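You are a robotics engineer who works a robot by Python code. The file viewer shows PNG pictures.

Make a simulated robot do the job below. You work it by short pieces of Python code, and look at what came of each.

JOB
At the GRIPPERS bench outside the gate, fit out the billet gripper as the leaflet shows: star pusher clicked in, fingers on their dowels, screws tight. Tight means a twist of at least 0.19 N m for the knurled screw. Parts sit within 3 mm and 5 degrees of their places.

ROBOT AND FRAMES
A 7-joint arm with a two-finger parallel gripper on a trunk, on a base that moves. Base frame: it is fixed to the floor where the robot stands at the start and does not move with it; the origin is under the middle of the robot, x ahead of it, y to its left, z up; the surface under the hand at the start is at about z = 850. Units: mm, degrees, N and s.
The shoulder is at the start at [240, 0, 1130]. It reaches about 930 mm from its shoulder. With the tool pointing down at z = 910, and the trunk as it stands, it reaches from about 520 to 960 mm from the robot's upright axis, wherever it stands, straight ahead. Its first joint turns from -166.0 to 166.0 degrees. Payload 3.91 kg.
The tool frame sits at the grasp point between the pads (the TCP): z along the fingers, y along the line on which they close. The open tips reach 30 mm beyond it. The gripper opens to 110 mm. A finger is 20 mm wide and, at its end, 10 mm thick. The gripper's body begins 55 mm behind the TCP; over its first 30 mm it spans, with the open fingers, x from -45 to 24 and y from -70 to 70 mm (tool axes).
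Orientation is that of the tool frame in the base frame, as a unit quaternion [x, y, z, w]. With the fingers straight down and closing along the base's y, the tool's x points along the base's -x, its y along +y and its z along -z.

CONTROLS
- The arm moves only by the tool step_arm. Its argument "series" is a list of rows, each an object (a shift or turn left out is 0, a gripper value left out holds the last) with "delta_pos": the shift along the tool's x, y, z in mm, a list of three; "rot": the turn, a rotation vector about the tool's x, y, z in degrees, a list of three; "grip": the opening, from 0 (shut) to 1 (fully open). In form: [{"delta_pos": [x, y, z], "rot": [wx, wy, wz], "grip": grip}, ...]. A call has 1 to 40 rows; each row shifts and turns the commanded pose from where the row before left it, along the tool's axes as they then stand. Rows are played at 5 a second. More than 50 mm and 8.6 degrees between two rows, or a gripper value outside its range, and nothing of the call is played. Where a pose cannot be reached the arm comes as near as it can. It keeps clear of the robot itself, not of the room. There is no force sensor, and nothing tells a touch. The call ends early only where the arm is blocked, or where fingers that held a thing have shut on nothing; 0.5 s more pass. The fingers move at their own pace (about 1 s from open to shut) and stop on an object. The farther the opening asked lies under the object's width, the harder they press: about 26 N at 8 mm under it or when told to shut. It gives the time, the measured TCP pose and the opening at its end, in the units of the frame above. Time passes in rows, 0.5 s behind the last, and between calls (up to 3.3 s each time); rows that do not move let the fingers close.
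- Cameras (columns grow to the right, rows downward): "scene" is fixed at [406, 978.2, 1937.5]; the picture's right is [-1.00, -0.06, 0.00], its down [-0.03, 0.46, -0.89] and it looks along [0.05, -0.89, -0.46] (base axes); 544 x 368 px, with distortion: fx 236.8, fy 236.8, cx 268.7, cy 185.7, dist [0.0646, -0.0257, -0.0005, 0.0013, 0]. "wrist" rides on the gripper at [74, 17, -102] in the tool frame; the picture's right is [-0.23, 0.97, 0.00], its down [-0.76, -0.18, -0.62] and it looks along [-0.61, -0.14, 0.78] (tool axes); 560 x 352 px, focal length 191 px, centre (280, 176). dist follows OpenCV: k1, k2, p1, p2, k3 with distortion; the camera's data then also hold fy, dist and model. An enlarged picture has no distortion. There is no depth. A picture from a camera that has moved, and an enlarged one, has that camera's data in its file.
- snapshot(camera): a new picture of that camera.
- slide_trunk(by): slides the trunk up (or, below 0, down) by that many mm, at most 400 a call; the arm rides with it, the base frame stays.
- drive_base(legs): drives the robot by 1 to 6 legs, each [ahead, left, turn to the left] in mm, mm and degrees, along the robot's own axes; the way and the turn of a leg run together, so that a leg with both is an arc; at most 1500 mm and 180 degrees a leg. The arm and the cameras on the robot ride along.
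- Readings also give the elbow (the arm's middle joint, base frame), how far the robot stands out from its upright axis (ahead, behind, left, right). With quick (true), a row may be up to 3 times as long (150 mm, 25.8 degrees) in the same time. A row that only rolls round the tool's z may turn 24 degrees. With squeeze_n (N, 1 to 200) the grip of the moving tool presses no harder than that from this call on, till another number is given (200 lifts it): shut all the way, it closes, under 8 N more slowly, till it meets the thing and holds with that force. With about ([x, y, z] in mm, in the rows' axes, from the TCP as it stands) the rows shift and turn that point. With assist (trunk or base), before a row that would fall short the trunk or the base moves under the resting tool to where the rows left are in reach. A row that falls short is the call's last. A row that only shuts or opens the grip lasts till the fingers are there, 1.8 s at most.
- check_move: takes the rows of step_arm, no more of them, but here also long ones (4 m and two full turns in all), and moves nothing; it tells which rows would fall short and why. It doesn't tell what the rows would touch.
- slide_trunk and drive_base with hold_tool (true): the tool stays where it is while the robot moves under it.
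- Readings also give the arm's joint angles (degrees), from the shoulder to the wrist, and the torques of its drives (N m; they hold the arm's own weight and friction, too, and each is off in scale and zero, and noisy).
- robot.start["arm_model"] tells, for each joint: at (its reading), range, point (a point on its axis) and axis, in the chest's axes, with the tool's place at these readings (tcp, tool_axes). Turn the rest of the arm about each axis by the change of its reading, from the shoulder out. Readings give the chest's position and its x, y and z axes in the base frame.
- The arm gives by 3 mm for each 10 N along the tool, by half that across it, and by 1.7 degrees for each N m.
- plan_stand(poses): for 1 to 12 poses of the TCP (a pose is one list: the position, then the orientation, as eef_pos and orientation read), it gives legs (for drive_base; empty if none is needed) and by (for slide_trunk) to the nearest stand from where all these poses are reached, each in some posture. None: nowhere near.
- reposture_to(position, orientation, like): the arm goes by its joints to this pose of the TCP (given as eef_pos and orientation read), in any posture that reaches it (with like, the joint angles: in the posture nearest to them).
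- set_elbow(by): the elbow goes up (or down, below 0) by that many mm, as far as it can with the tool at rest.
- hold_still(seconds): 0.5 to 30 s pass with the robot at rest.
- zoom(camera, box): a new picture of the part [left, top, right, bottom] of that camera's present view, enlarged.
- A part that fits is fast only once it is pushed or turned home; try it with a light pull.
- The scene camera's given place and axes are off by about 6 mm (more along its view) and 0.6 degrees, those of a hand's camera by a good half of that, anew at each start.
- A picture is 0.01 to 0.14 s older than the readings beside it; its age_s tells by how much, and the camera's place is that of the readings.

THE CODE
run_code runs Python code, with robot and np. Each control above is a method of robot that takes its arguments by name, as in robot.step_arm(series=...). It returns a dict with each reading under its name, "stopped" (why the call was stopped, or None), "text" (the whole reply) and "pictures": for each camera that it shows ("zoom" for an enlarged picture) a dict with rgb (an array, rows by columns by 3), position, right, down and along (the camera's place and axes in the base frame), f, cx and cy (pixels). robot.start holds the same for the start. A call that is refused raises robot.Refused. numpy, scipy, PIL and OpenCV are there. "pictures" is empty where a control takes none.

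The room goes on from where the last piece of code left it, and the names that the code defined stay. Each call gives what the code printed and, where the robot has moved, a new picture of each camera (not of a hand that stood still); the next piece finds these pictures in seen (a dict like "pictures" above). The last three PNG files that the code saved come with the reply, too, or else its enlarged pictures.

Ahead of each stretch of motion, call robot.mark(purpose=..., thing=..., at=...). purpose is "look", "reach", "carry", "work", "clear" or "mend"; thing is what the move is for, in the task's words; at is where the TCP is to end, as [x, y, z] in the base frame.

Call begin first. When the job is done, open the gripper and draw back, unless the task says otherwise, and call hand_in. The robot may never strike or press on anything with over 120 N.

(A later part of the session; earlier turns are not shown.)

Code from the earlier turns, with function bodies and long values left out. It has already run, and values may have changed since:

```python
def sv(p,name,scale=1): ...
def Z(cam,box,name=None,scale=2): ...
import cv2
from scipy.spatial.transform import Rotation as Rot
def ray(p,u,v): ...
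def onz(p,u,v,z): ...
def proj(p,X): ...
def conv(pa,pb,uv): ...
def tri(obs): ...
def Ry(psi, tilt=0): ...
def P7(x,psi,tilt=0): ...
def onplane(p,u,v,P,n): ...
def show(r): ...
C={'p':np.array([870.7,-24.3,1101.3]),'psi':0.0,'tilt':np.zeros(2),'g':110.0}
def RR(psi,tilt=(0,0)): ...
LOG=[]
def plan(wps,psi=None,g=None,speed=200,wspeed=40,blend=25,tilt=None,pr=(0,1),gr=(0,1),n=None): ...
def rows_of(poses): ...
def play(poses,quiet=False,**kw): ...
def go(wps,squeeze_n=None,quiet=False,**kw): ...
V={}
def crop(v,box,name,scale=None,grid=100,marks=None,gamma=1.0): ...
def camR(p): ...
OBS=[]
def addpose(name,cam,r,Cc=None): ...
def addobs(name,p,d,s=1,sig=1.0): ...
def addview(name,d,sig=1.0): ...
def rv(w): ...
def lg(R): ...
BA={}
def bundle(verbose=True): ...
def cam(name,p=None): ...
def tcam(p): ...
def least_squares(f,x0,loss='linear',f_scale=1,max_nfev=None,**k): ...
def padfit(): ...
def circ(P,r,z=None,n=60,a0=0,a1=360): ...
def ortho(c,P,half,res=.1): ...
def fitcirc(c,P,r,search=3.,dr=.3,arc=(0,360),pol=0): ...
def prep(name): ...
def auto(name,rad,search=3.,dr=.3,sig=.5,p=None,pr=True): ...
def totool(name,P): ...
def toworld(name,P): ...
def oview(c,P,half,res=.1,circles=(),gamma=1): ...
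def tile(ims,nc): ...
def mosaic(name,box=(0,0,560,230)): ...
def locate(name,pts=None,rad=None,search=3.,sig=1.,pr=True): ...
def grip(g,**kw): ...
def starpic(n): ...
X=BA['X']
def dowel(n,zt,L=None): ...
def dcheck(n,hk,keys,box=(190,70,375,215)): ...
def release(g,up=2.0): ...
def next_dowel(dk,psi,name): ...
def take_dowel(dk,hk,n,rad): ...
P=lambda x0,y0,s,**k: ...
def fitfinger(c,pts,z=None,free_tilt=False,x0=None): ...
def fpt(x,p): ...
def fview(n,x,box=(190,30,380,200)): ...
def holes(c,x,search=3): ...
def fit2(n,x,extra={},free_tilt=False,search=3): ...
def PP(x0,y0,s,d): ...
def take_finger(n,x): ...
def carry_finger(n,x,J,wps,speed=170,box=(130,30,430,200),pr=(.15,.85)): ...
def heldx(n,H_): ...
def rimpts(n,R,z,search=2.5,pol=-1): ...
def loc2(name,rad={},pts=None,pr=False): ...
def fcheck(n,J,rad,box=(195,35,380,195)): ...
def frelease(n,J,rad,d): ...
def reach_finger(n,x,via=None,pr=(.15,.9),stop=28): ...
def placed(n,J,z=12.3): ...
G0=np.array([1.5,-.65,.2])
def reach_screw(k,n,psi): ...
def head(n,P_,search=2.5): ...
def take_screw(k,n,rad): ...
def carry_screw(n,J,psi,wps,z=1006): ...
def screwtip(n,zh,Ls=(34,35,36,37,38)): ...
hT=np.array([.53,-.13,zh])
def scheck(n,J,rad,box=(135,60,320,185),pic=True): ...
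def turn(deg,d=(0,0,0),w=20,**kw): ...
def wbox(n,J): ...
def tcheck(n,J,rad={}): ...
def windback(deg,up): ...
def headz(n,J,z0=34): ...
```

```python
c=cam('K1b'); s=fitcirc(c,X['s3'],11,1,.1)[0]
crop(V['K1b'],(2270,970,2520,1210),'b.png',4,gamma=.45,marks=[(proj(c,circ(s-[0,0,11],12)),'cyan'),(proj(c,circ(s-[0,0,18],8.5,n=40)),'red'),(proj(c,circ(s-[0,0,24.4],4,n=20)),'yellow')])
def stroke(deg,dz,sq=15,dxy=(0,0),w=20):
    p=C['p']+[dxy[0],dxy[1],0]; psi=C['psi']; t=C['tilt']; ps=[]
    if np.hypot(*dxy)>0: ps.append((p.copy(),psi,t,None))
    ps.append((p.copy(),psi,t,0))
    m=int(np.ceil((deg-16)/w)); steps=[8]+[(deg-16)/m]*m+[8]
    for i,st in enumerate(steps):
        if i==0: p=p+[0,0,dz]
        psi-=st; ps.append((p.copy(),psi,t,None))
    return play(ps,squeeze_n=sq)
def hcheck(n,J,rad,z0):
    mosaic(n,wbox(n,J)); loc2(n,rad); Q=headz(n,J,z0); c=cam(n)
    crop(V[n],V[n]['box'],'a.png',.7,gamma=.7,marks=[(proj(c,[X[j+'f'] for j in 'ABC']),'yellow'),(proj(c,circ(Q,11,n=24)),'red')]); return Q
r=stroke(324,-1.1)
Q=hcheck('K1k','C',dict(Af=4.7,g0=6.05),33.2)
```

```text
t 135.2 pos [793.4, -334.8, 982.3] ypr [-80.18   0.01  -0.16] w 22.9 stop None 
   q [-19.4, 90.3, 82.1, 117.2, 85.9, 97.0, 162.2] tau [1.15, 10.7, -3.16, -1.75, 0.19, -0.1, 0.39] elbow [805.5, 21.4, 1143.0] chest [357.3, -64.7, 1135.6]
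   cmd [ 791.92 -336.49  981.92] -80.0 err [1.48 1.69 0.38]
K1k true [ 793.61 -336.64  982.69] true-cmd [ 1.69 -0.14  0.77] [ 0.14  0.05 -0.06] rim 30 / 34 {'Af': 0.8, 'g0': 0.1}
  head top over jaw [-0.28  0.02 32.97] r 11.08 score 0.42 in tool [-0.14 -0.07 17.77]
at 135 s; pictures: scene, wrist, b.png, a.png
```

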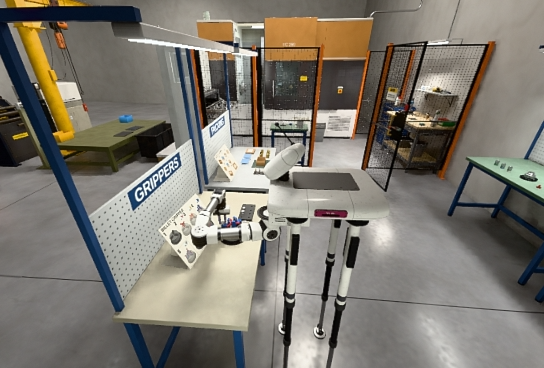

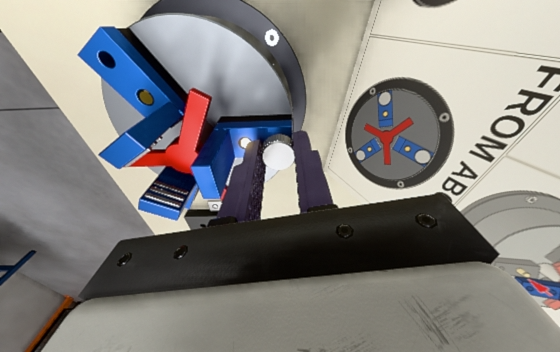

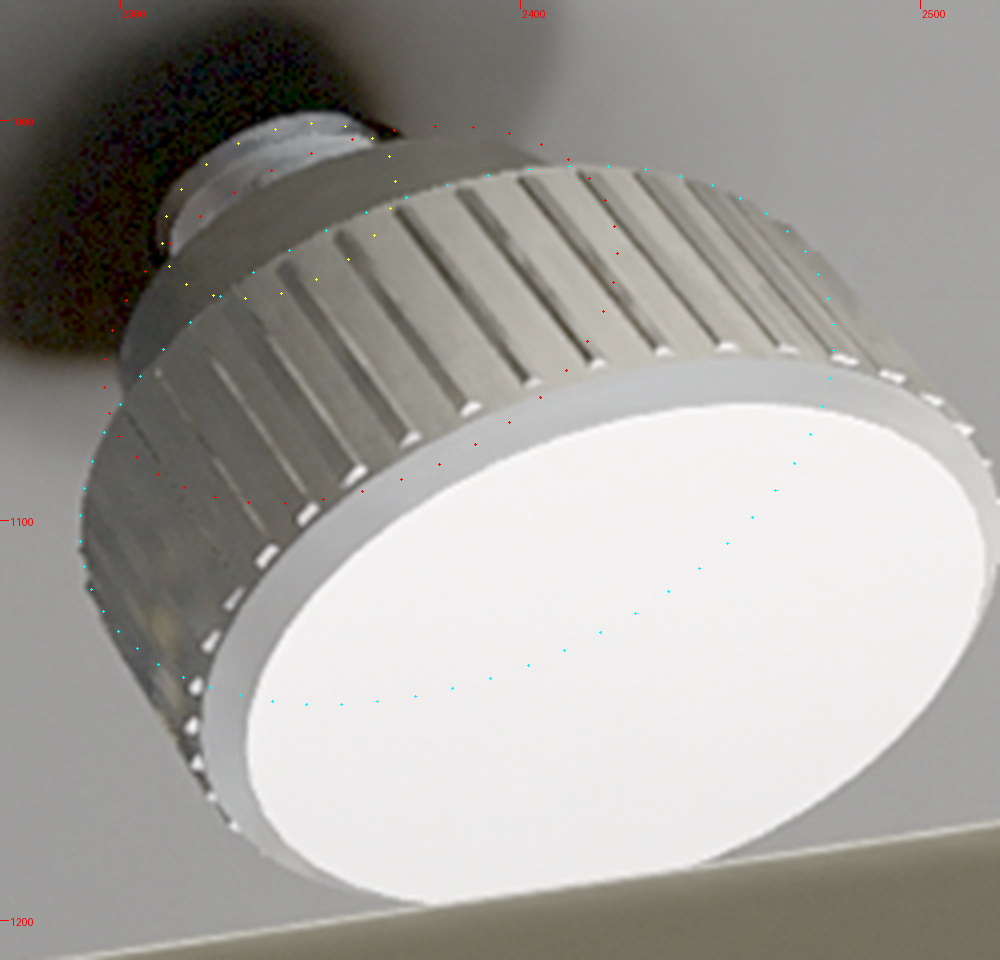

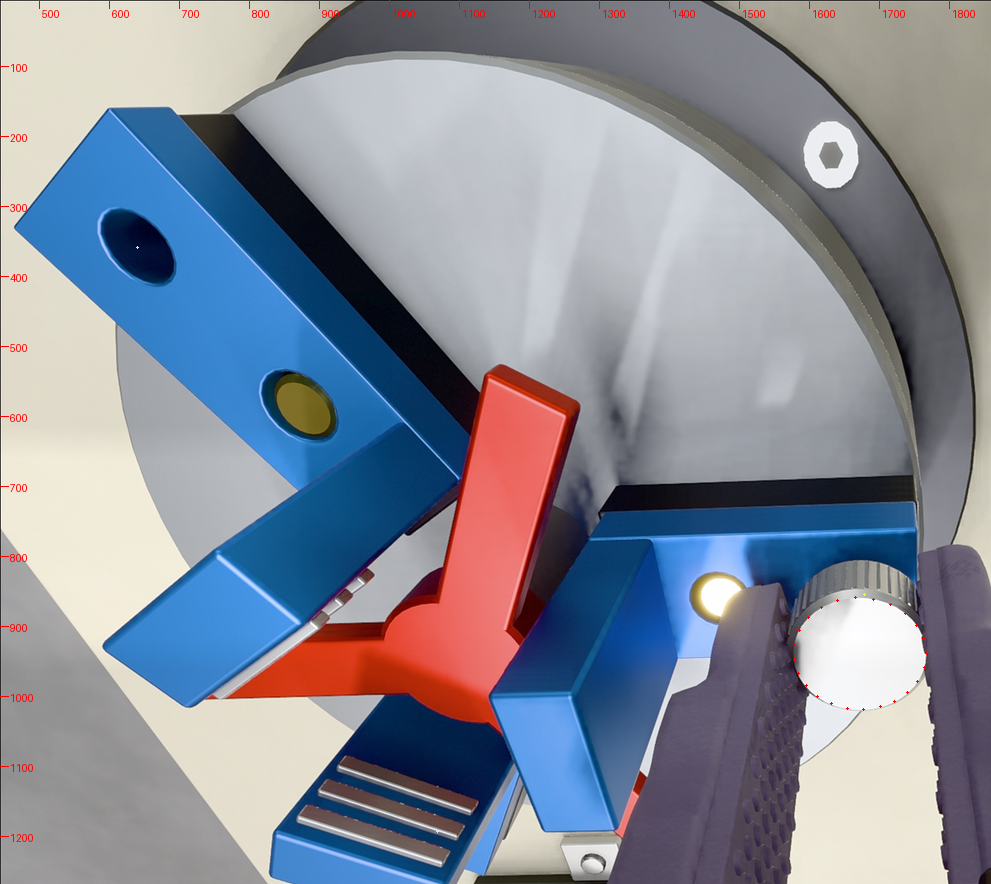

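```python
for i,n in enumerate(('K1l','K1m')):
    windback(328 if i==0 else 332,0)
    r=stroke(332,-1.15)
    Q=hcheck(n,'C',dict(Af=4.7,g0=6.05),Q[2]-932-1.15)
    if r['joint torques'][6]>.48: break
```

```text
t 139.7 pos [793.6, -334.9, 982.3] ypr [-111.6    0.     0. ] w 30.8 stop None 
   q [-20.3, 106.7, 92.1, 117.3, 76.0, 80.6, -163.9] tau [0.94, 11.11, -3.62, -2.78, 0.2, -0.12, 0.37] elbow [790.7, 21.9, 1236.2] chest [356.5, -64.1, 1136.5]
   cmd [ 791.92 -336.49  981.92] 248.0 err [1.68 1.59 0.38]
t 145.0 pos [792.0, -335.7, 981.7] ypr [-84.16   0.09  -0.08] w 22.8 stop None 
   q [-19.3, 91.6, 81.6, 117.0, 84.7, 96.9, 166.2] tau [2.81, 11.1, -4.56, -1.98, 0.29, -0.82, 0.36] elbow [808.3, 24.4, 1141.4] chest [356.8, -64.9, 1126.4]
   cmd [ 791.92 -336.49  980.77] -84.0 err [0.08 0.79 0.93]
K1l true [ 793.73 -336.9   981.57] true-cmd [ 1.81 -0.41  0.8 ] [ 0.26  0.06 -0.01] rim 32 / 35 {'Af': 0.7, 'g0': 0.4}
  head top over jaw [-0.16  0.02 32.03] r 11.06 score 0.43 in tool [ 0.08 -0.03 17.58]
t 149.2 pos [792.2, -335.8, 981.4] ypr [-111.51    0.      0.  ] w 31.0 stop None 
   q [-20.4, 110.2, 93.0, 117.2, 73.2, 78.4, -163.0] tau [0.98, 10.9, -3.85, -2.93, 0.06, -0.12, 0.37] elbow [782.9, 18.5, 1249.2] chest [356.9, -65.2, 1126.3]
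   cmd [ 791.92 -336.49  980.77] 248.0 err [0.28 0.69 0.63]
t 154.3 pos [792.9, -335.6, 980.5] ypr [-84.     0.15   0.17] w 22.9 stop None 
   q [-19.3, 90.4, 81.6, 117.2, 85.8, 97.4, 165.9] tau [1.55, 11.63, -3.95, -2.0, 0.08, -0.01, 0.37] elbow [808.8, 21.4, 1136.0] chest [355.9, -64.5, 1130.0]
   cmd [ 791.92 -336.49  979.62] -84.0 err [0.98 0.89 0.88]
K1m true [ 793.7  -337.02  980.4 ] true-cmd [ 1.78 -0.53  0.78] [ 0.22 -0.08  0.2 ] rim 32 / 34 {'Af': 0.6, 'g0': 0.4}
  head top over jaw [-0.17  0.02 30.86] r 11.06 score 0.43 in tool [ 0.21 -0.03 17.59]
at 154 s; pictures: scene, wrist, a.png
```

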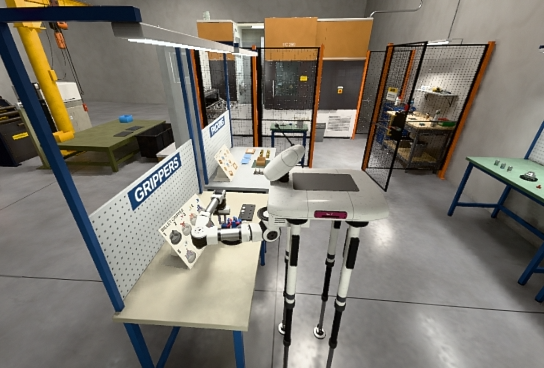

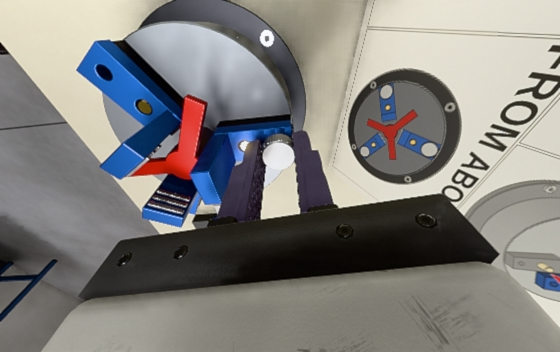

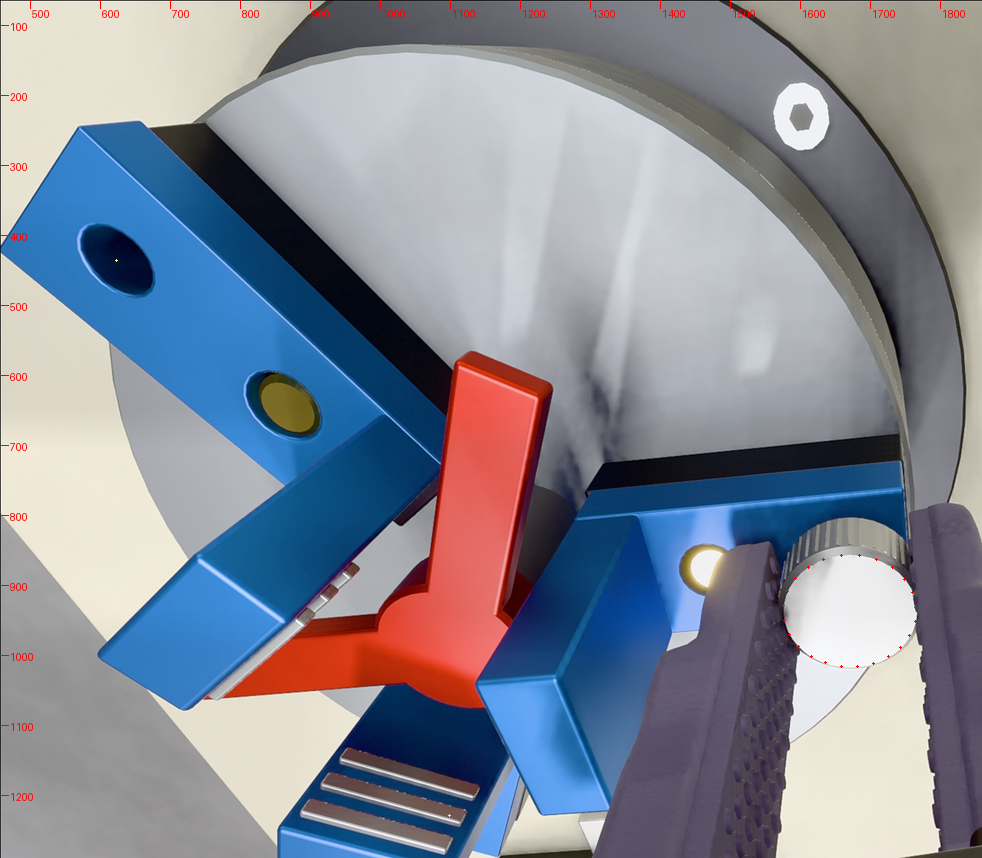

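```python
windback(332,0)
r=stroke(110,-.4)
for i in range(2):
    if r['joint torques'][6]>.46: break
    r=turn(-111,[0,0,-.38])
Q=hcheck('K1n','C',dict(Af=4.7,g0=6.05) if C['psi']<-50 else {},30)
```

```text
t 158.5 pos [793.1, -335.4, 981.0] ypr [-111.76   -0.09   -0.06] w 31.0 stop None 
   q [-20.4, 109.2, 92.5, 117.1, 73.7, 79.2, -162.8] tau [1.06, 11.23, -3.43, -2.87, 0.05, -0.16, 0.36] elbow [788.7, 21.2, 1243.3] chest [357.1, -66.0, 1125.3]
   cmd [ 791.92 -336.49  979.62] 248.0 err [1.18 1.09 1.38]
t 161.5 pos [792.9, -334.9, 980.6] ypr [138.31  -0.25  -0.03] w 22.7 stop None 
   q [-20.3, 100.7, 87.2, 117.0, 79.0, 87.8, -54.9] tau [1.95, 10.21, -3.68, -3.0, 0.49, -0.53, 0.33] elbow [799.8, 24.0, 1194.3] chest [356.6, -64.1, 1125.0]
   cmd [ 791.92 -336.49  979.22] 138.0 err [0.98 1.59 1.38]
t 163.2 pos [793.0, -336.9, 979.5] ypr [27.54 -0.14 -0.39] w 23.0 stop None 
   q [-20.1, 94.8, 83.7, 117.4, 83.1, 93.2, 54.9] tau [2.2, 10.46, -3.19, -1.54, -0.49, 0.04, 0.46] elbow [805.9, 23.4, 1158.0] chest [356.8, -64.4, 1124.6]
   cmd [ 791.92 -336.49  978.84] 27.0 err [ 1.08 -0.41  0.66]
t 164.9 pos [792.6, -336.8, 979.3] ypr [-83.51   0.08   0.09] w 23.0 stop None 
   q [-19.4, 90.8, 81.6, 117.2, 85.4, 97.3, 165.6] tau [2.16, 11.19, -3.8, -1.77, -0.09, -0.12, 0.43] elbow [810.9, 22.8, 1136.4] chest [357.1, -64.1, 1125.6]
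   cmd [ 791.92 -336.49  978.46] -84.0 err [ 0.68 -0.31  0.84]
K1n true [ 793.61 -336.25  979.02] true-cmd [1.69 0.24 0.55] [ 0.3  -0.06  0.47] rim 32 / 33 {'Af': 0.7, 'g0': 0.9}
  head top over jaw [-0.2   0.03 30.26] r 11.06 score 0.45 in tool [-0.57 -0.06 16.79]
at 165 s; pictures: scene, wrist, a.png
```

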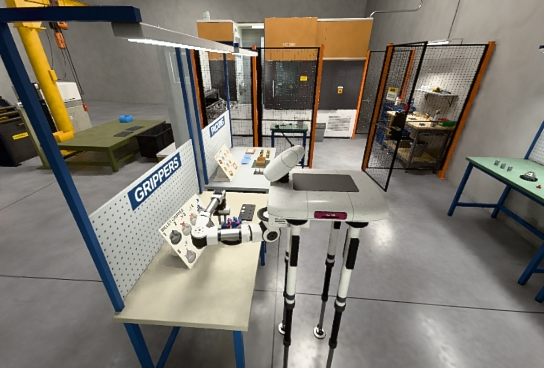

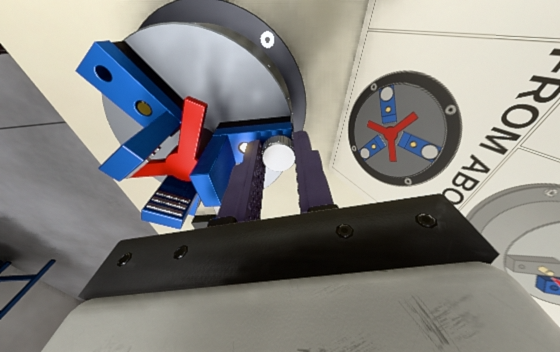

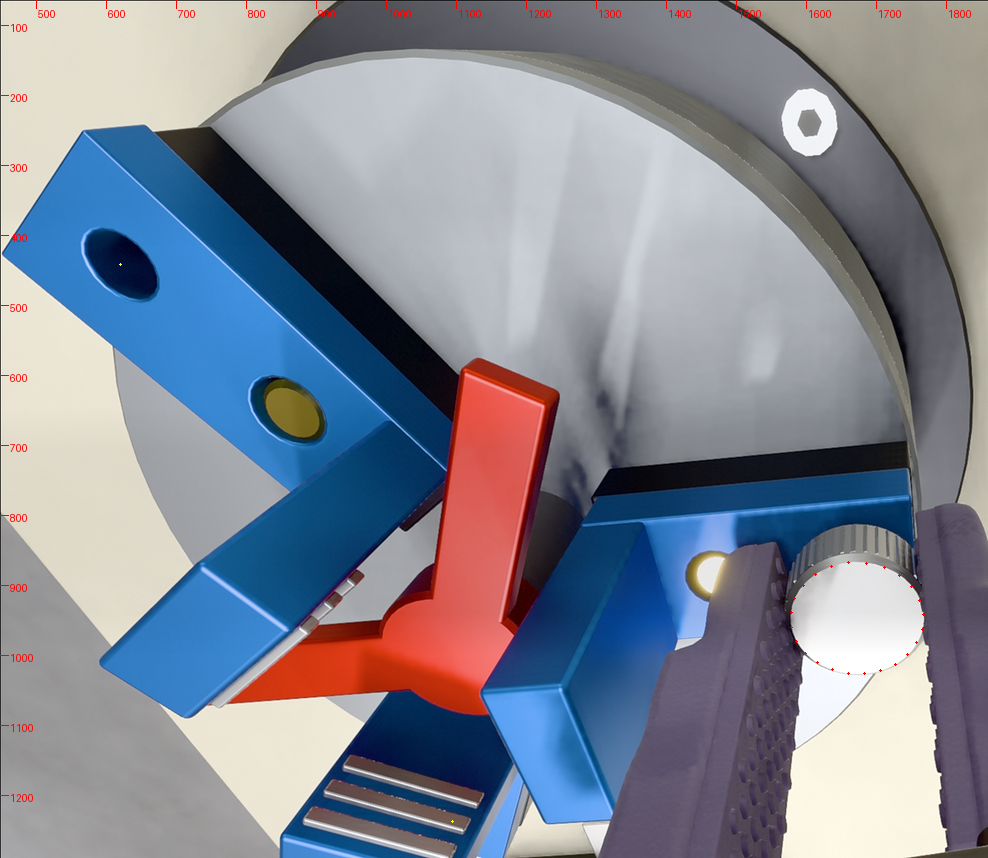

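```python
z=robot.snapshot(camera='wrist'); print({k:v for k,v in z.items() if k!='pictures'})
t7=np.array([l[1]['joint torques'][6] for l in LOG]); print(len(t7),t7[:-14].mean(),t7[:-14].std(),t7[-14:])
tile([np.array(crop(V[n],(1560,780,1790,1040),None,2.5,grid=0)) for n in ('K1m','K1n')],2).save('a.png')
```

```text
{'stopped': None, 'text': 'taken', 'taken': ''}
81 0.33223880597014926 0.02971611430386822 [0.34 0.31 0.37 0.38 0.36 0.39 0.37 0.36 0.37 0.37 0.36 0.33 0.46 0.43]
at 165 s; pictures: a.png
```

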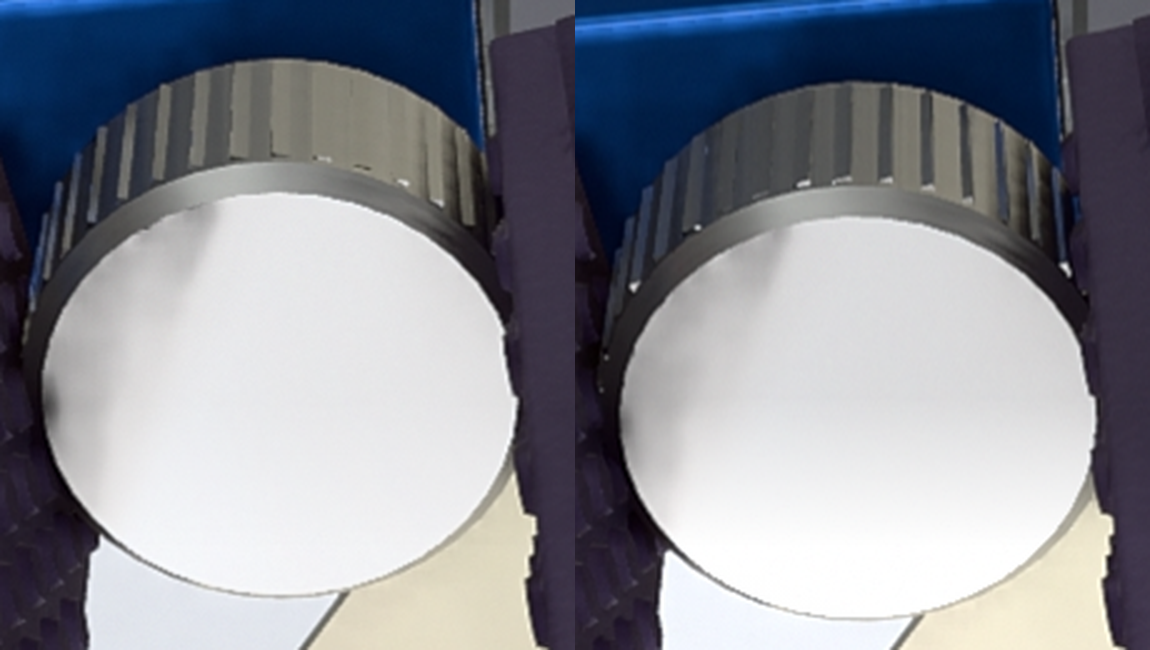

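```python
def strip(n,Q,a0,span=70):
    c=cam(n); a=np.radians(a0+np.arange(-span,span,.125)); d=np.arange(0,11,.125)
    A,D=np.meshgrid(a,d); Pn=np.stack([Q[0]+12*np.cos(A),Q[1]+12*np.sin(A),Q[2]-D],-1); uv=proj(c,Pn)-.5
    im=cv2.remap(c['rgb'],uv[...,0].astype('f4'),uv[...,1].astype('f4'),cv2.INTER_CUBIC); im=(255*(im/255.)**.7).astype('uint8'); im[-6:,::80]=(255,0,0); return im
windback(100,.5)
r=grip(0,squeeze_n=200)
ST=[]
Q=hcheck('K1o','C',{},30.3); ST.append(strip('K1o',Q,175))
for i,a in enumerate((4,8,14)):
    r=turn(-a); n='K1p%d'%i
    Q=hcheck(n,'C',{},30.3); ST.append(strip(n,Q,175))
    if r['joint torques'][6]>.68: break
tile(ST,1).save('b.png')
```

```text
t 166.9 pos [793.1, -336.7, 979.4] ypr [16.44  0.08  0.24] w 31.2 stop None 
   q [-19.6, 93.9, 83.5, 116.7, 83.4, 94.2, 66.0] tau [1.43, 11.43, -3.83, -2.16, 0.03, -0.15, 0.37] elbow [808.8, 24.2, 1157.9] chest [357.0, -64.1, 1125.8]
   cmd [ 791.92 -336.49  978.96] 16.0 err [ 1.18 -0.21  0.44]
t 167.9 pos [793.9, -335.7, 979.1] ypr [16.21  0.18  0.37] w 22.7 stop None 
   q [-19.7, 93.9, 83.5, 116.8, 83.3, 94.3, 66.3] tau [1.85, 10.91, -4.26, -2.22, 0.31, -0.89, 0.35] elbow [805.4, 26.8, 1155.9] chest [357.1, -63.8, 1125.8]
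   cmd [ 791.92 -336.49  978.96] 16.0 err [1.98 0.79 0.14]
K1o true [ 794.44 -336.74  979.5 ] true-cmd [ 2.51 -0.25  0.53] [0.33 0.14 0.19] rim 30 / 30 {}
  head top over jaw [ 0.   -0.08 30.08] r 11.07 score 0.3 in tool [ 0.59 -0.05 17.46]
t 168.7 pos [793.4, -335.9, 979.1] ypr [12.63  0.2   0.25] w 22.9 stop None 
   q [-19.7, 93.8, 83.4, 116.9, 83.4, 94.3, 69.7] tau [2.34, 11.17, -4.23, -2.49, 0.51, -0.63, 0.55] elbow [806.0, 22.7, 1154.3] chest [356.9, -63.9, 1125.8]
   cmd [ 791.92 -336.49  978.96] 12.0 err [1.48 0.59 0.14]
K1p0 true [ 793.85 -336.98  979.57] true-cmd [ 1.93 -0.48  0.61] [0.25 0.17 0.71] rim 30 / 30 {}
  head top over jaw [-0.   -0.16 30.15] r 11.08 score 0.29 in tool [-0.03 -0.03 17.46]
t 169.4 pos [794.0, -334.4, 979.3] ypr [ 4.59  0.23 -0.11] w 22.6 stop None 
   q [-19.9, 93.4, 83.2, 117.1, 83.6, 94.4, 77.8] tau [2.06, 11.94, -3.91, -2.25, 0.05, -0.05, 0.51] elbow [804.6, 25.5, 1154.3] chest [357.1, -64.0, 1125.8]
   cmd [ 791.92 -336.49  978.96] 4.0 err [2.08 2.09 0.34]
K1p1 true [ 793.82 -336.93  979.5 ] true-cmd [ 1.9  -0.44  0.54] [-0.05  0.22  0.58] rim 30 / 31 {}
  head top over jaw [-0.05 -0.27 30.15] r 11.03 score 0.28 in tool [-0.03 -0.09 17.39]
t 170.2 pos [794.1, -334.5, 979.3] ypr [-9.18  0.33 -0.14] w 22.6 stop None 
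   q [-19.8, 93.0, 82.9, 117.0, 83.8, 94.9, 91.7] tau [1.8, 11.03, -3.99, -2.05, 0.16, -0.03, 0.51] elbow [810.9, 22.8, 1148.6] chest [357.1, -64.0, 1125.8]
   cmd [ 791.92 -336.49  978.96] -10.0 err [2.18 1.99 0.34]
K1p2 true [ 793.94 -336.8   979.58] true-cmd [ 2.01 -0.3   0.61] [-0.01  0.23  0.77] rim 22 / 23 {}
  head top over jaw [-0.05 -0.11 30.24] r 11.05 score 0.33 in tool [ 0.06 -0.09 17.38]
at 170 s; pictures: scene, wrist, a.png, b.png
```

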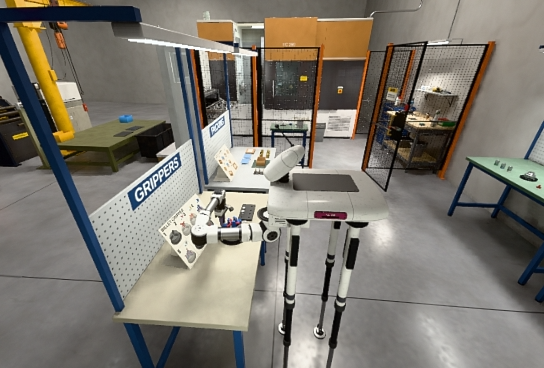

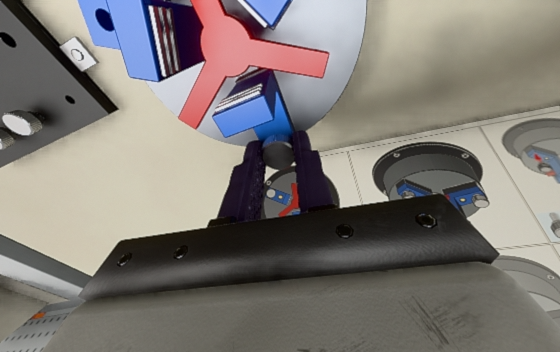

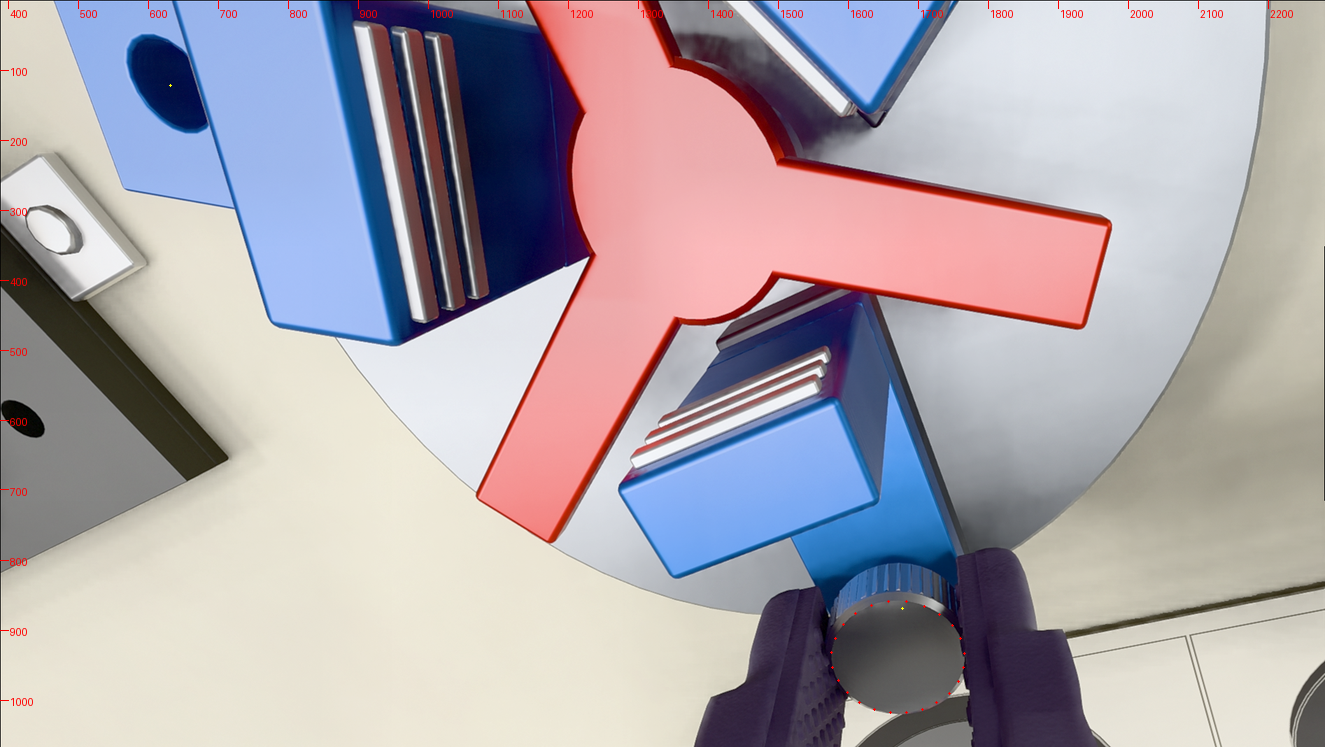

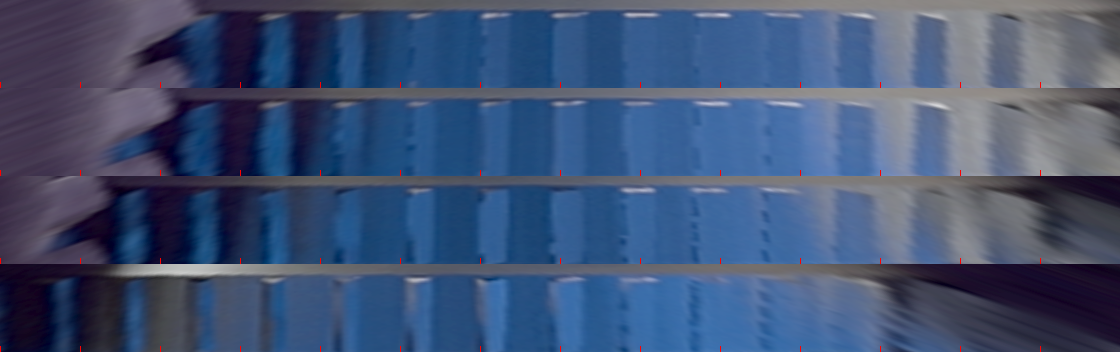

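```python
for i in range(3):
    r=robot.hold_still(seconds=.5); print(r['clock'],r['joint torques'],r['joint angles'][6],r['grip_width'])
for l in LOG[-22:]:
    e_=Rot.from_matrix(Rot.from_quat(l[1]['orientation']).as_matrix()@RR(l[0]['psi']).T).as_rotvec(degrees=True)[2]
    print(l[1]['clock'],round(l[0]['psi']),l[0]['g'],l[1]['joint torques'][6],round(e_,2),l[1]['grip_width'])
```

```text
170.7 [0.93, 11.02, -4.0, -1.98, 0.16, -0.21, 0.51] 91.8 22.6
171.2 [1.31, 11.44, -3.73, -2.03, 0.02, -0.04, 0.43] 91.8 22.6
171.7 [1.8, 11.98, -3.65, -2.23, -0.02, 0.18, 0.37] 91.9 22.6
117.6 240 0 0.32 -0.16 22.9
118.5 240 0 0.34 -0.16 22.9
119.5 240 0 0.28 -0.16 22.9
120.5 240 0 0.34 -0.16 22.6
121.2 240 0 0.31 -0.16 22.6
123.2 120 0 0.37 0.41 22.6
126.1 -78 0 0.38 0.5 22.6
130.2 244 31 0.36 0.33 30.6
135.2 -80 0 0.39 -0.18 22.9
139.7 248 31 0.37 0.4 30.8
145.0 -84 0 0.36 -0.16 22.8
149.2 248 31 0.37 0.49 31.0
154.3 -84 0 0.37 0.0 22.9
158.5 248 31 0.36 0.24 31.0
161.5 138 0 0.33 0.31 22.7
163.2 27 0 0.46 0.54 23.0
164.9 -84 0 0.43 0.49 23.0
166.9 16 31 0.37 0.44 31.2
167.9 16 0 0.35 0.21 22.7
168.7 12 0 0.55 0.63 22.9
169.4 4 0 0.51 0.59 22.6
170.2 -10 0 0.51 0.82 22.6
at 172 s; pictures: scene, wrist
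```

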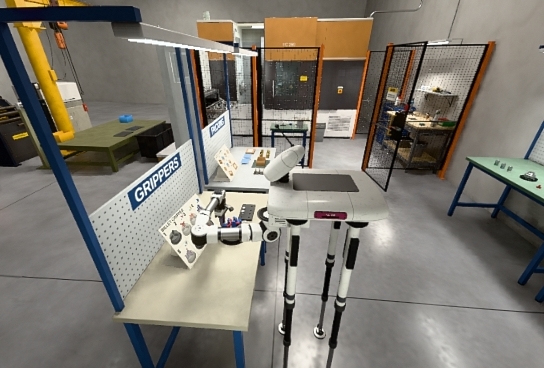

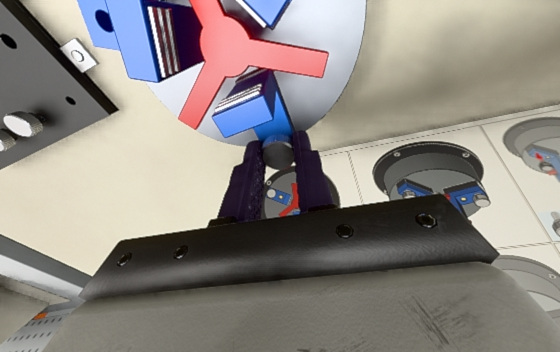

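```python
r=play([(C['p'].copy(),C['psi']-20*k,C['tilt'],None) for k in (1,2)])
Q2=hcheck('K1q','C',dict(Af=4.7),30.2)
tile([strip('K1n',headz('K1n','C',30.2),125),strip('K1p2',Q,125),strip('K1q',Q2,125)],1).save('b.png')
```

```text
t 172.5 pos [794.4, -337.2, 978.9] ypr [-49.44   0.01  -0.26] w 23.0 stop None 
   q [-19.4, 90.9, 82.0, 117.0, 85.4, 96.6, 131.5] tau [1.32, 11.15, -3.9, -1.6, -0.06, 0.04, 0.55] elbow [807.8, 23.3, 1140.1] chest [356.9, -65.6, 1130.0]
   cmd [ 791.92 -336.49  978.96] -50.0 err [ 2.48 -0.71 -0.06]
K1q true [ 792.9  -335.87  977.55] true-cmd [ 0.98  0.62 -1.41] [-2.08  0.13 -1.49] rim 7 / 17 {'Af': 0.1}
  head top over jaw [-0.96 -0.4  25.98] r 11.49 score 0.27 in tool [-0.47 -0.33 19.65]
  head top over jaw [-0.21  0.03 30.27] r 11.06 score 0.45 in tool [-0.57 -0.06 16.79]
at 172 s; pictures: scene, wrist, a.png, b.png
```

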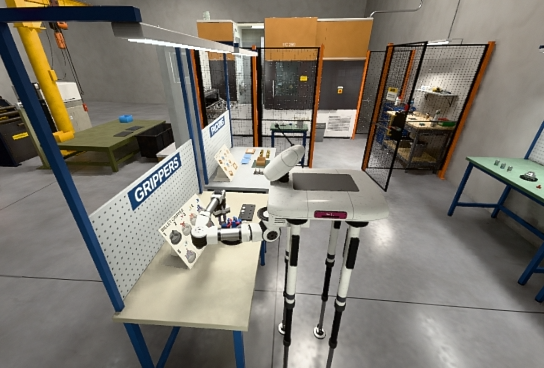

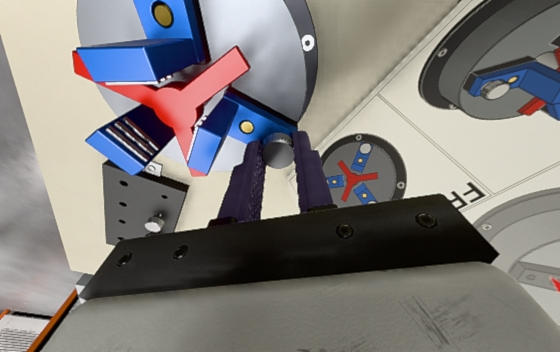

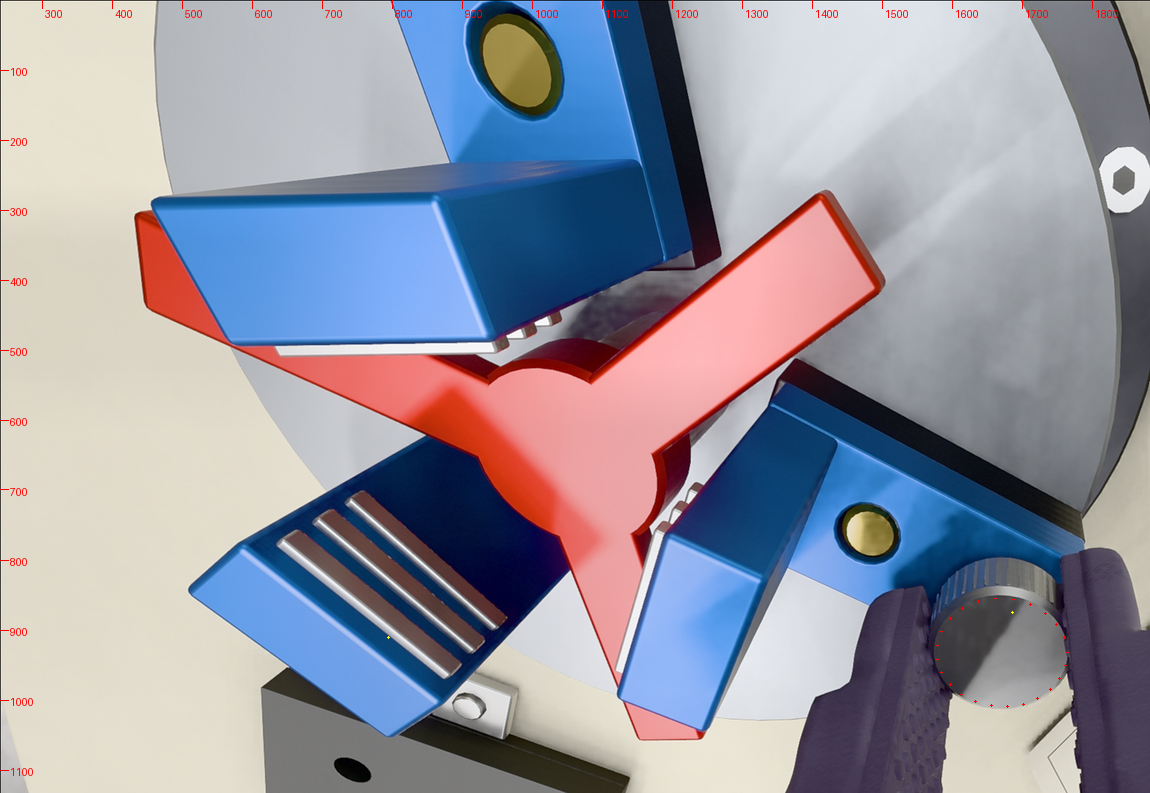

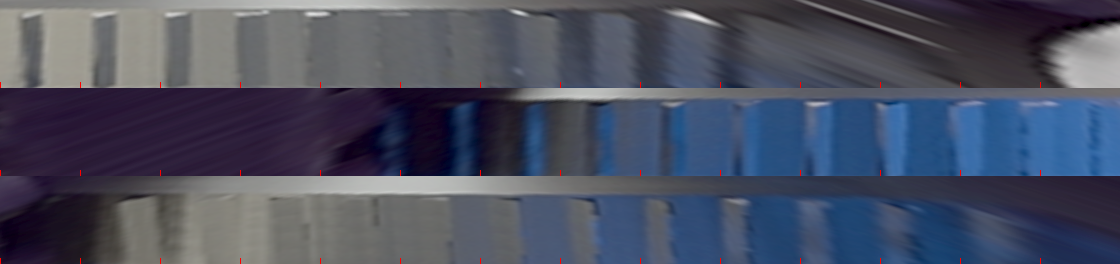

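```python
OBS[:]=[o for o in OBS if o[0]!='K1q']; BA['T'].pop('K1q'); loc2('K1q',{}); Q2=headz('K1q','C',30.2)
tile([strip('K1m',headz('K1m','C',30.8),125),strip('K1n',headz('K1n','C',30.2),125),strip('K1q',Q2,125),strip('K1p2',Q,125)],1).save('b.png')
```

```text
K1q true [ 794.47 -337.47  979.59] true-cmd [ 2.55 -0.97  0.62] [-0.14  0.11  0.72] rim 16 / 17 {}
  head top over jaw [-0.13 -0.06 30.04] r 11.07 score 0.3 in tool [ 0.99 -0.11 17.6 ]
  head top over jaw [-0.16  0.02 30.86] r 11.06 score 0.43 in tool [ 0.21 -0.03 17.59]
  head top over jaw [-0.21  0.03 30.27] r 11.06 score 0.45 in tool [-0.57 -0.06 16.79]
at 172 s; pictures: b.png
```

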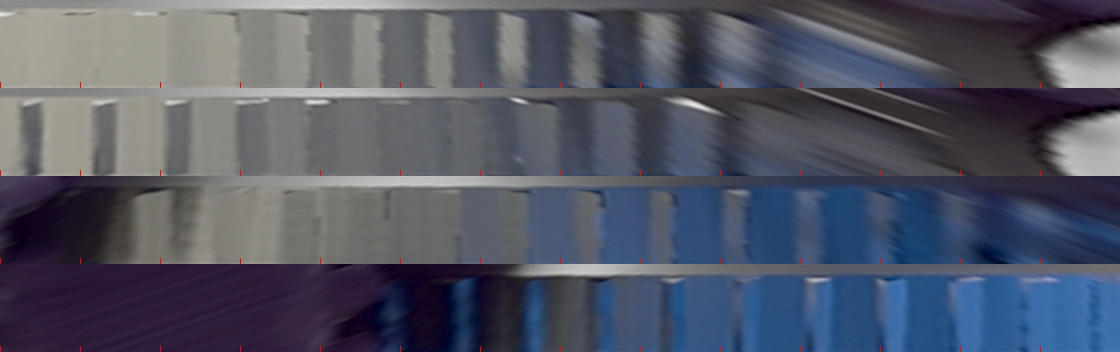

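```python
r=play([(C['p'].copy(),C['psi']-15.75*k,C['tilt'],None) for k in (1,2)])
Q3=hcheck('K1r','C',dict(Af=4.7,g0=6.05),30.2)
tile([strip('K1n',headz('K1n','C',30.2),100),strip('K1q',Q2,100),strip('K1r',Q3,100)],1).save('b.png')
```

```text
t 173.3 pos [792.1, -336.7, 980.3] ypr [-80.99   0.01  -0.16] w 22.4 stop None 
   q [-19.3, 90.4, 81.7, 117.1, 85.7, 97.2, 163.0] tau [1.39, 11.15, -3.89, -1.63, 0.19, -0.04, 0.54] elbow [809.1, 20.6, 1138.7] chest [356.8, -65.6, 1130.0]
   cmd [ 791.92 -336.49  978.96] -81.5 err [ 0.18 -0.21  1.34]
K1r true [ 793.73 -337.36  979.65] true-cmd [ 1.81 -0.86  0.68] [ 0.05 -0.    0.59] rim 29 / 32 {'Af': 0.9, 'g0': 0.3}
  head top over jaw [-0.28  0.03 30.22] r 11.06 score 0.42 in tool [ 0.62 -0.08 17.47]
  head top over jaw [-0.21  0.03 30.27] r 11.06 score 0.45 in tool [-0.57 -0.06 16.79]
at 173 s; pictures: scene, wrist, a.png, b.png
```

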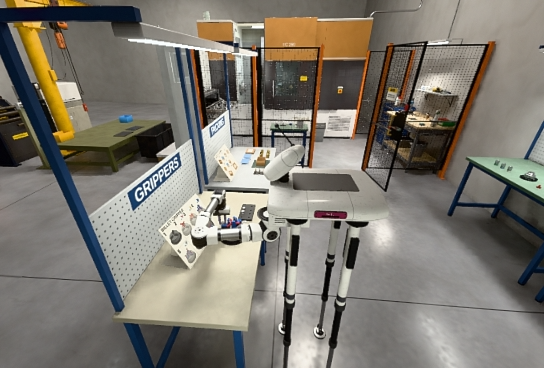

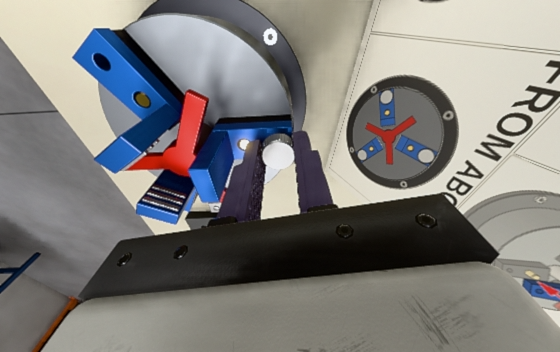

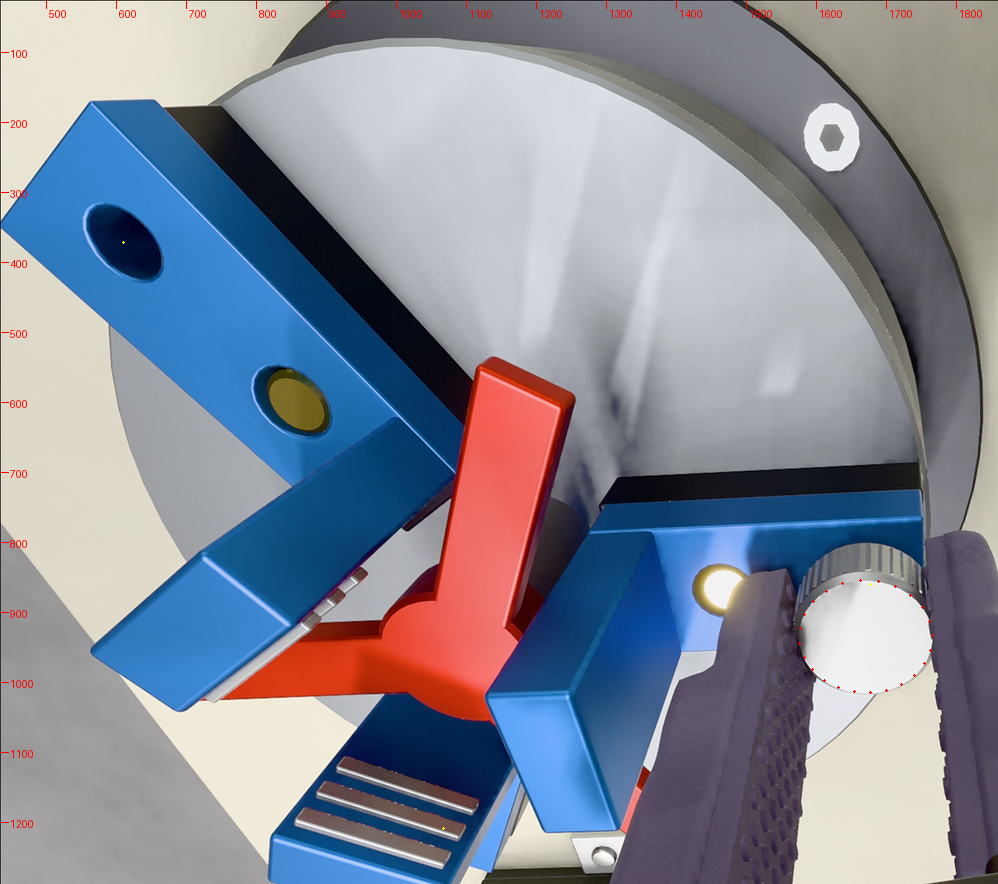

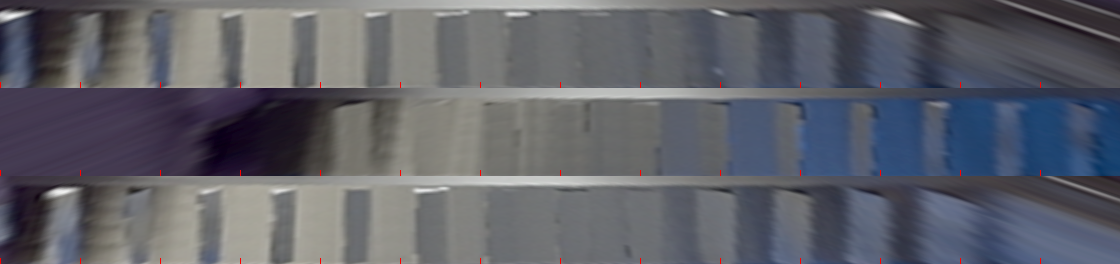

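```python
def reach_screw(k,n,psi):
    p0=C['p'].copy(); robot.mark(purpose='clear',thing='knurled screw',at=[p0[0],p0[1],1040.]); grip(31,quiet=True)
    tgt=X[k]+[0,0,17.3]-G0; mid=p0+(tgt-p0)*.6; mid[2]=1030
    ps=plan([[p0[0],p0[1],1045],mid,tgt+[0,0,65],tgt+[0,0,19]],psi=psi,pr=(.08,.97),g=36,gr=(.35,1),speed=170,blend=15,wspeed=42)
    ck=robot.check_move(series=rows_of(ps[:40]))['text']; print(len(ps),ck); assert 'every row' in ck
    robot.mark(purpose='reach',thing='knurled screw',at=tgt.tolist()); play(ps)
    mosaic(n,(140,50,410,205)); prep(n); c=cam(n)
    crop(V[n],V[n]['box'],'a.png',.75,marks=[(proj(c,[X[k] for k in ('h1','h2','h3','hs','s1','s2','s3','T00','T10','T11')]),'cyan')])
reach_screw('s2','K2a',80)
sp=Z('scene',[212,212,256,245],'c.png')
```

```text
29 every row is in reach
t 180.4 pos [698.9, -589.9, 927.1] ypr [79.93 -0.06  0.25] w 35.9 stop None 
   q [24.0, 102.3, 102.7, 85.0, 76.2, 78.7, -6.2] tau [1.1, 14.88, -3.87, -2.89, 0.14, -0.17, 0.38] elbow [764.6, -241.8, 1196.4] chest [356.8, -65.0, 1124.7]
   cmd [ 697.28 -589.49  926.32] 80.0 err [ 1.62 -0.41  0.78]
at 180 s; pictures: scene, wrist, a.png, c.png
```

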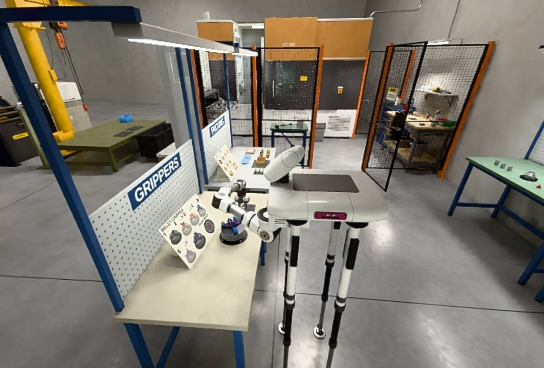

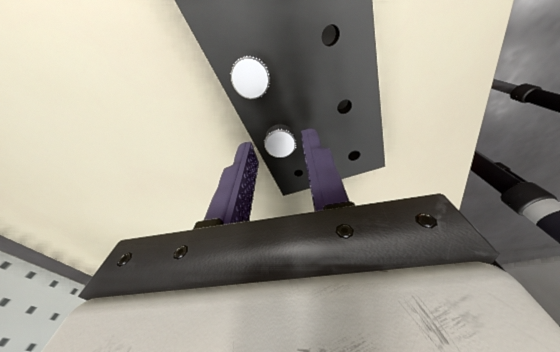

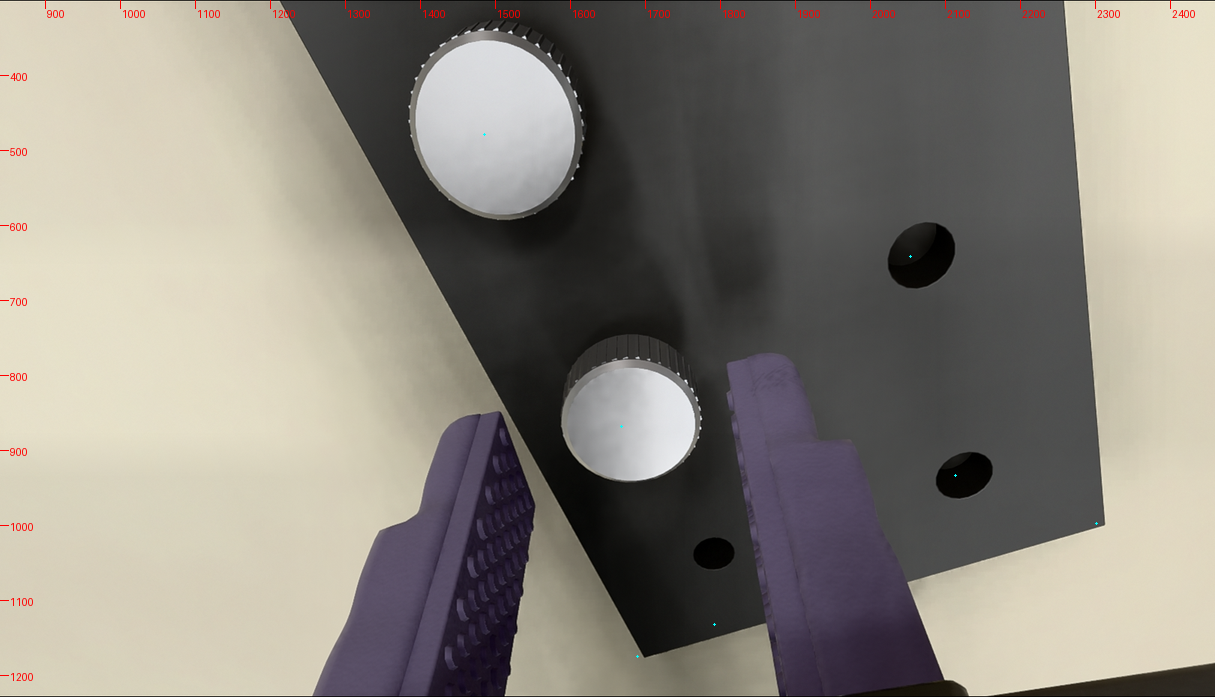

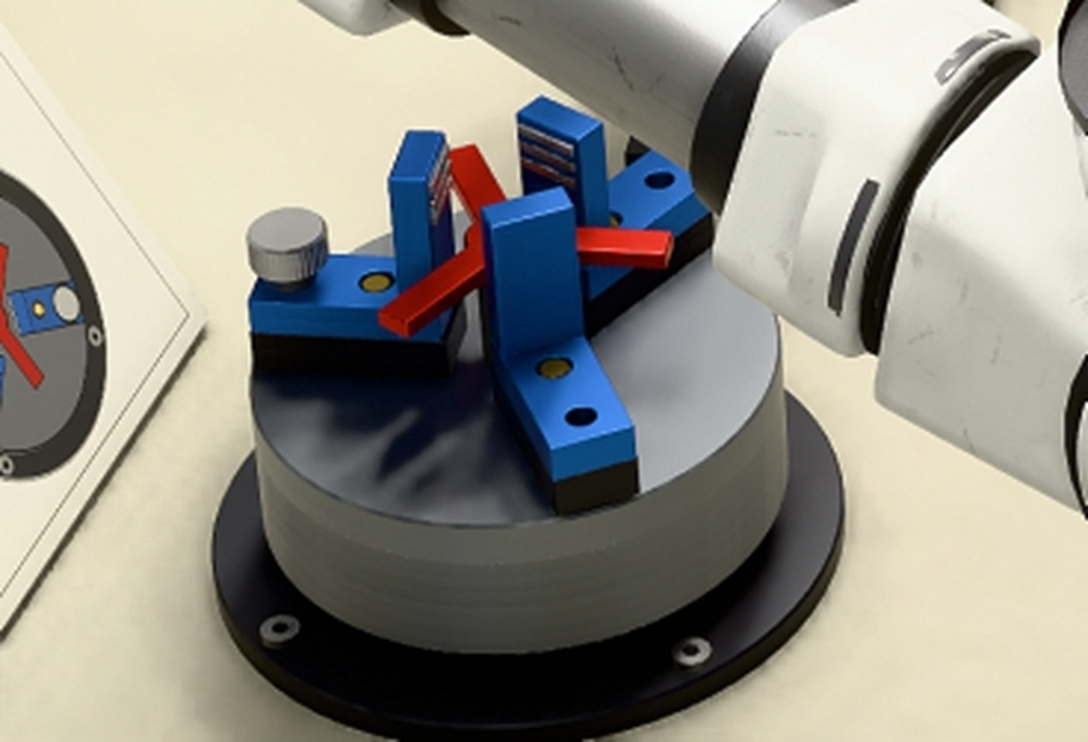

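```python
locate('K2a',pts=P(840,300,.75,T10=(644,657),T00=(1105,525)),rad=dict(h1=5.72,h2=5.72,s3=11.05),sig=1.5)
def head(n,P_,search=2.5):
    f=fitcirc(cam(n),np.asarray(P_),11.0,search,.05); print('  head',f[0]-P_,round(f[1],2),round(f[2],2)); return f[0]
e=take_screw('s2','K2',dict(h1=5.72,h2=5.72))
```

```text
K2a h1 [-1.68  0.73] 5.78 0.61
K2a h2 [-1.69  0.56] 5.84 0.59
K2a s3 [-1.47  0.34] 11.03 0.41
K2a true [ 699.56 -590.83  925.92] true-cmd [ 2.28 -1.34 -0.4 ] [ 0.01  0.13 -0.02] true-camread [ 1.48  0.51 -0.25] [ 0.02 -0.06  0.02] res {'T10': 0.5, 'T00': 0.7, 'h1': 0.4, 'h2': 0.3, 's3': 0.3}
  head [-0.    0.22  0.  ] 11.01 0.32
[ -0.74   0.91 -18.7 ]
t 181.7 pos [700.7, -589.2, 909.5] ypr [79.93 -0.06  0.25] w 31.7 stop None 
   q [24.1, 101.0, 103.9, 85.1, 77.4, 77.4, -6.3] tau [1.3, 15.15, -3.89, -2.72, 0.15, -0.11, 0.32] elbow [768.8, -236.3, 1186.9] chest [356.8, -65.0, 1124.7]
   cmd [ 696.54 -588.59  907.62] 80.0 err [ 4.16 -0.61  1.88]
K2b h1 [-2.35  0.66] 5.77 0.63
K2b h2 [-2.3   0.46] 5.84 0.59
K2b true [ 700.68 -590.23  908.62] true-cmd [ 4.14 -1.64  0.99] [ 0.    0.21 -0.05] true-camread [ 2.14  0.54 -0.51] [ 0.   -0.07 -0.04] res {'h1': 0.7, 'h2': 0.5}
  head [0.14 0.11 0.  ] 11.03 0.4
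in tool [ 0.11  1.7  18.4 ]
at 182 s; pictures: scene, wrist, a.png
```

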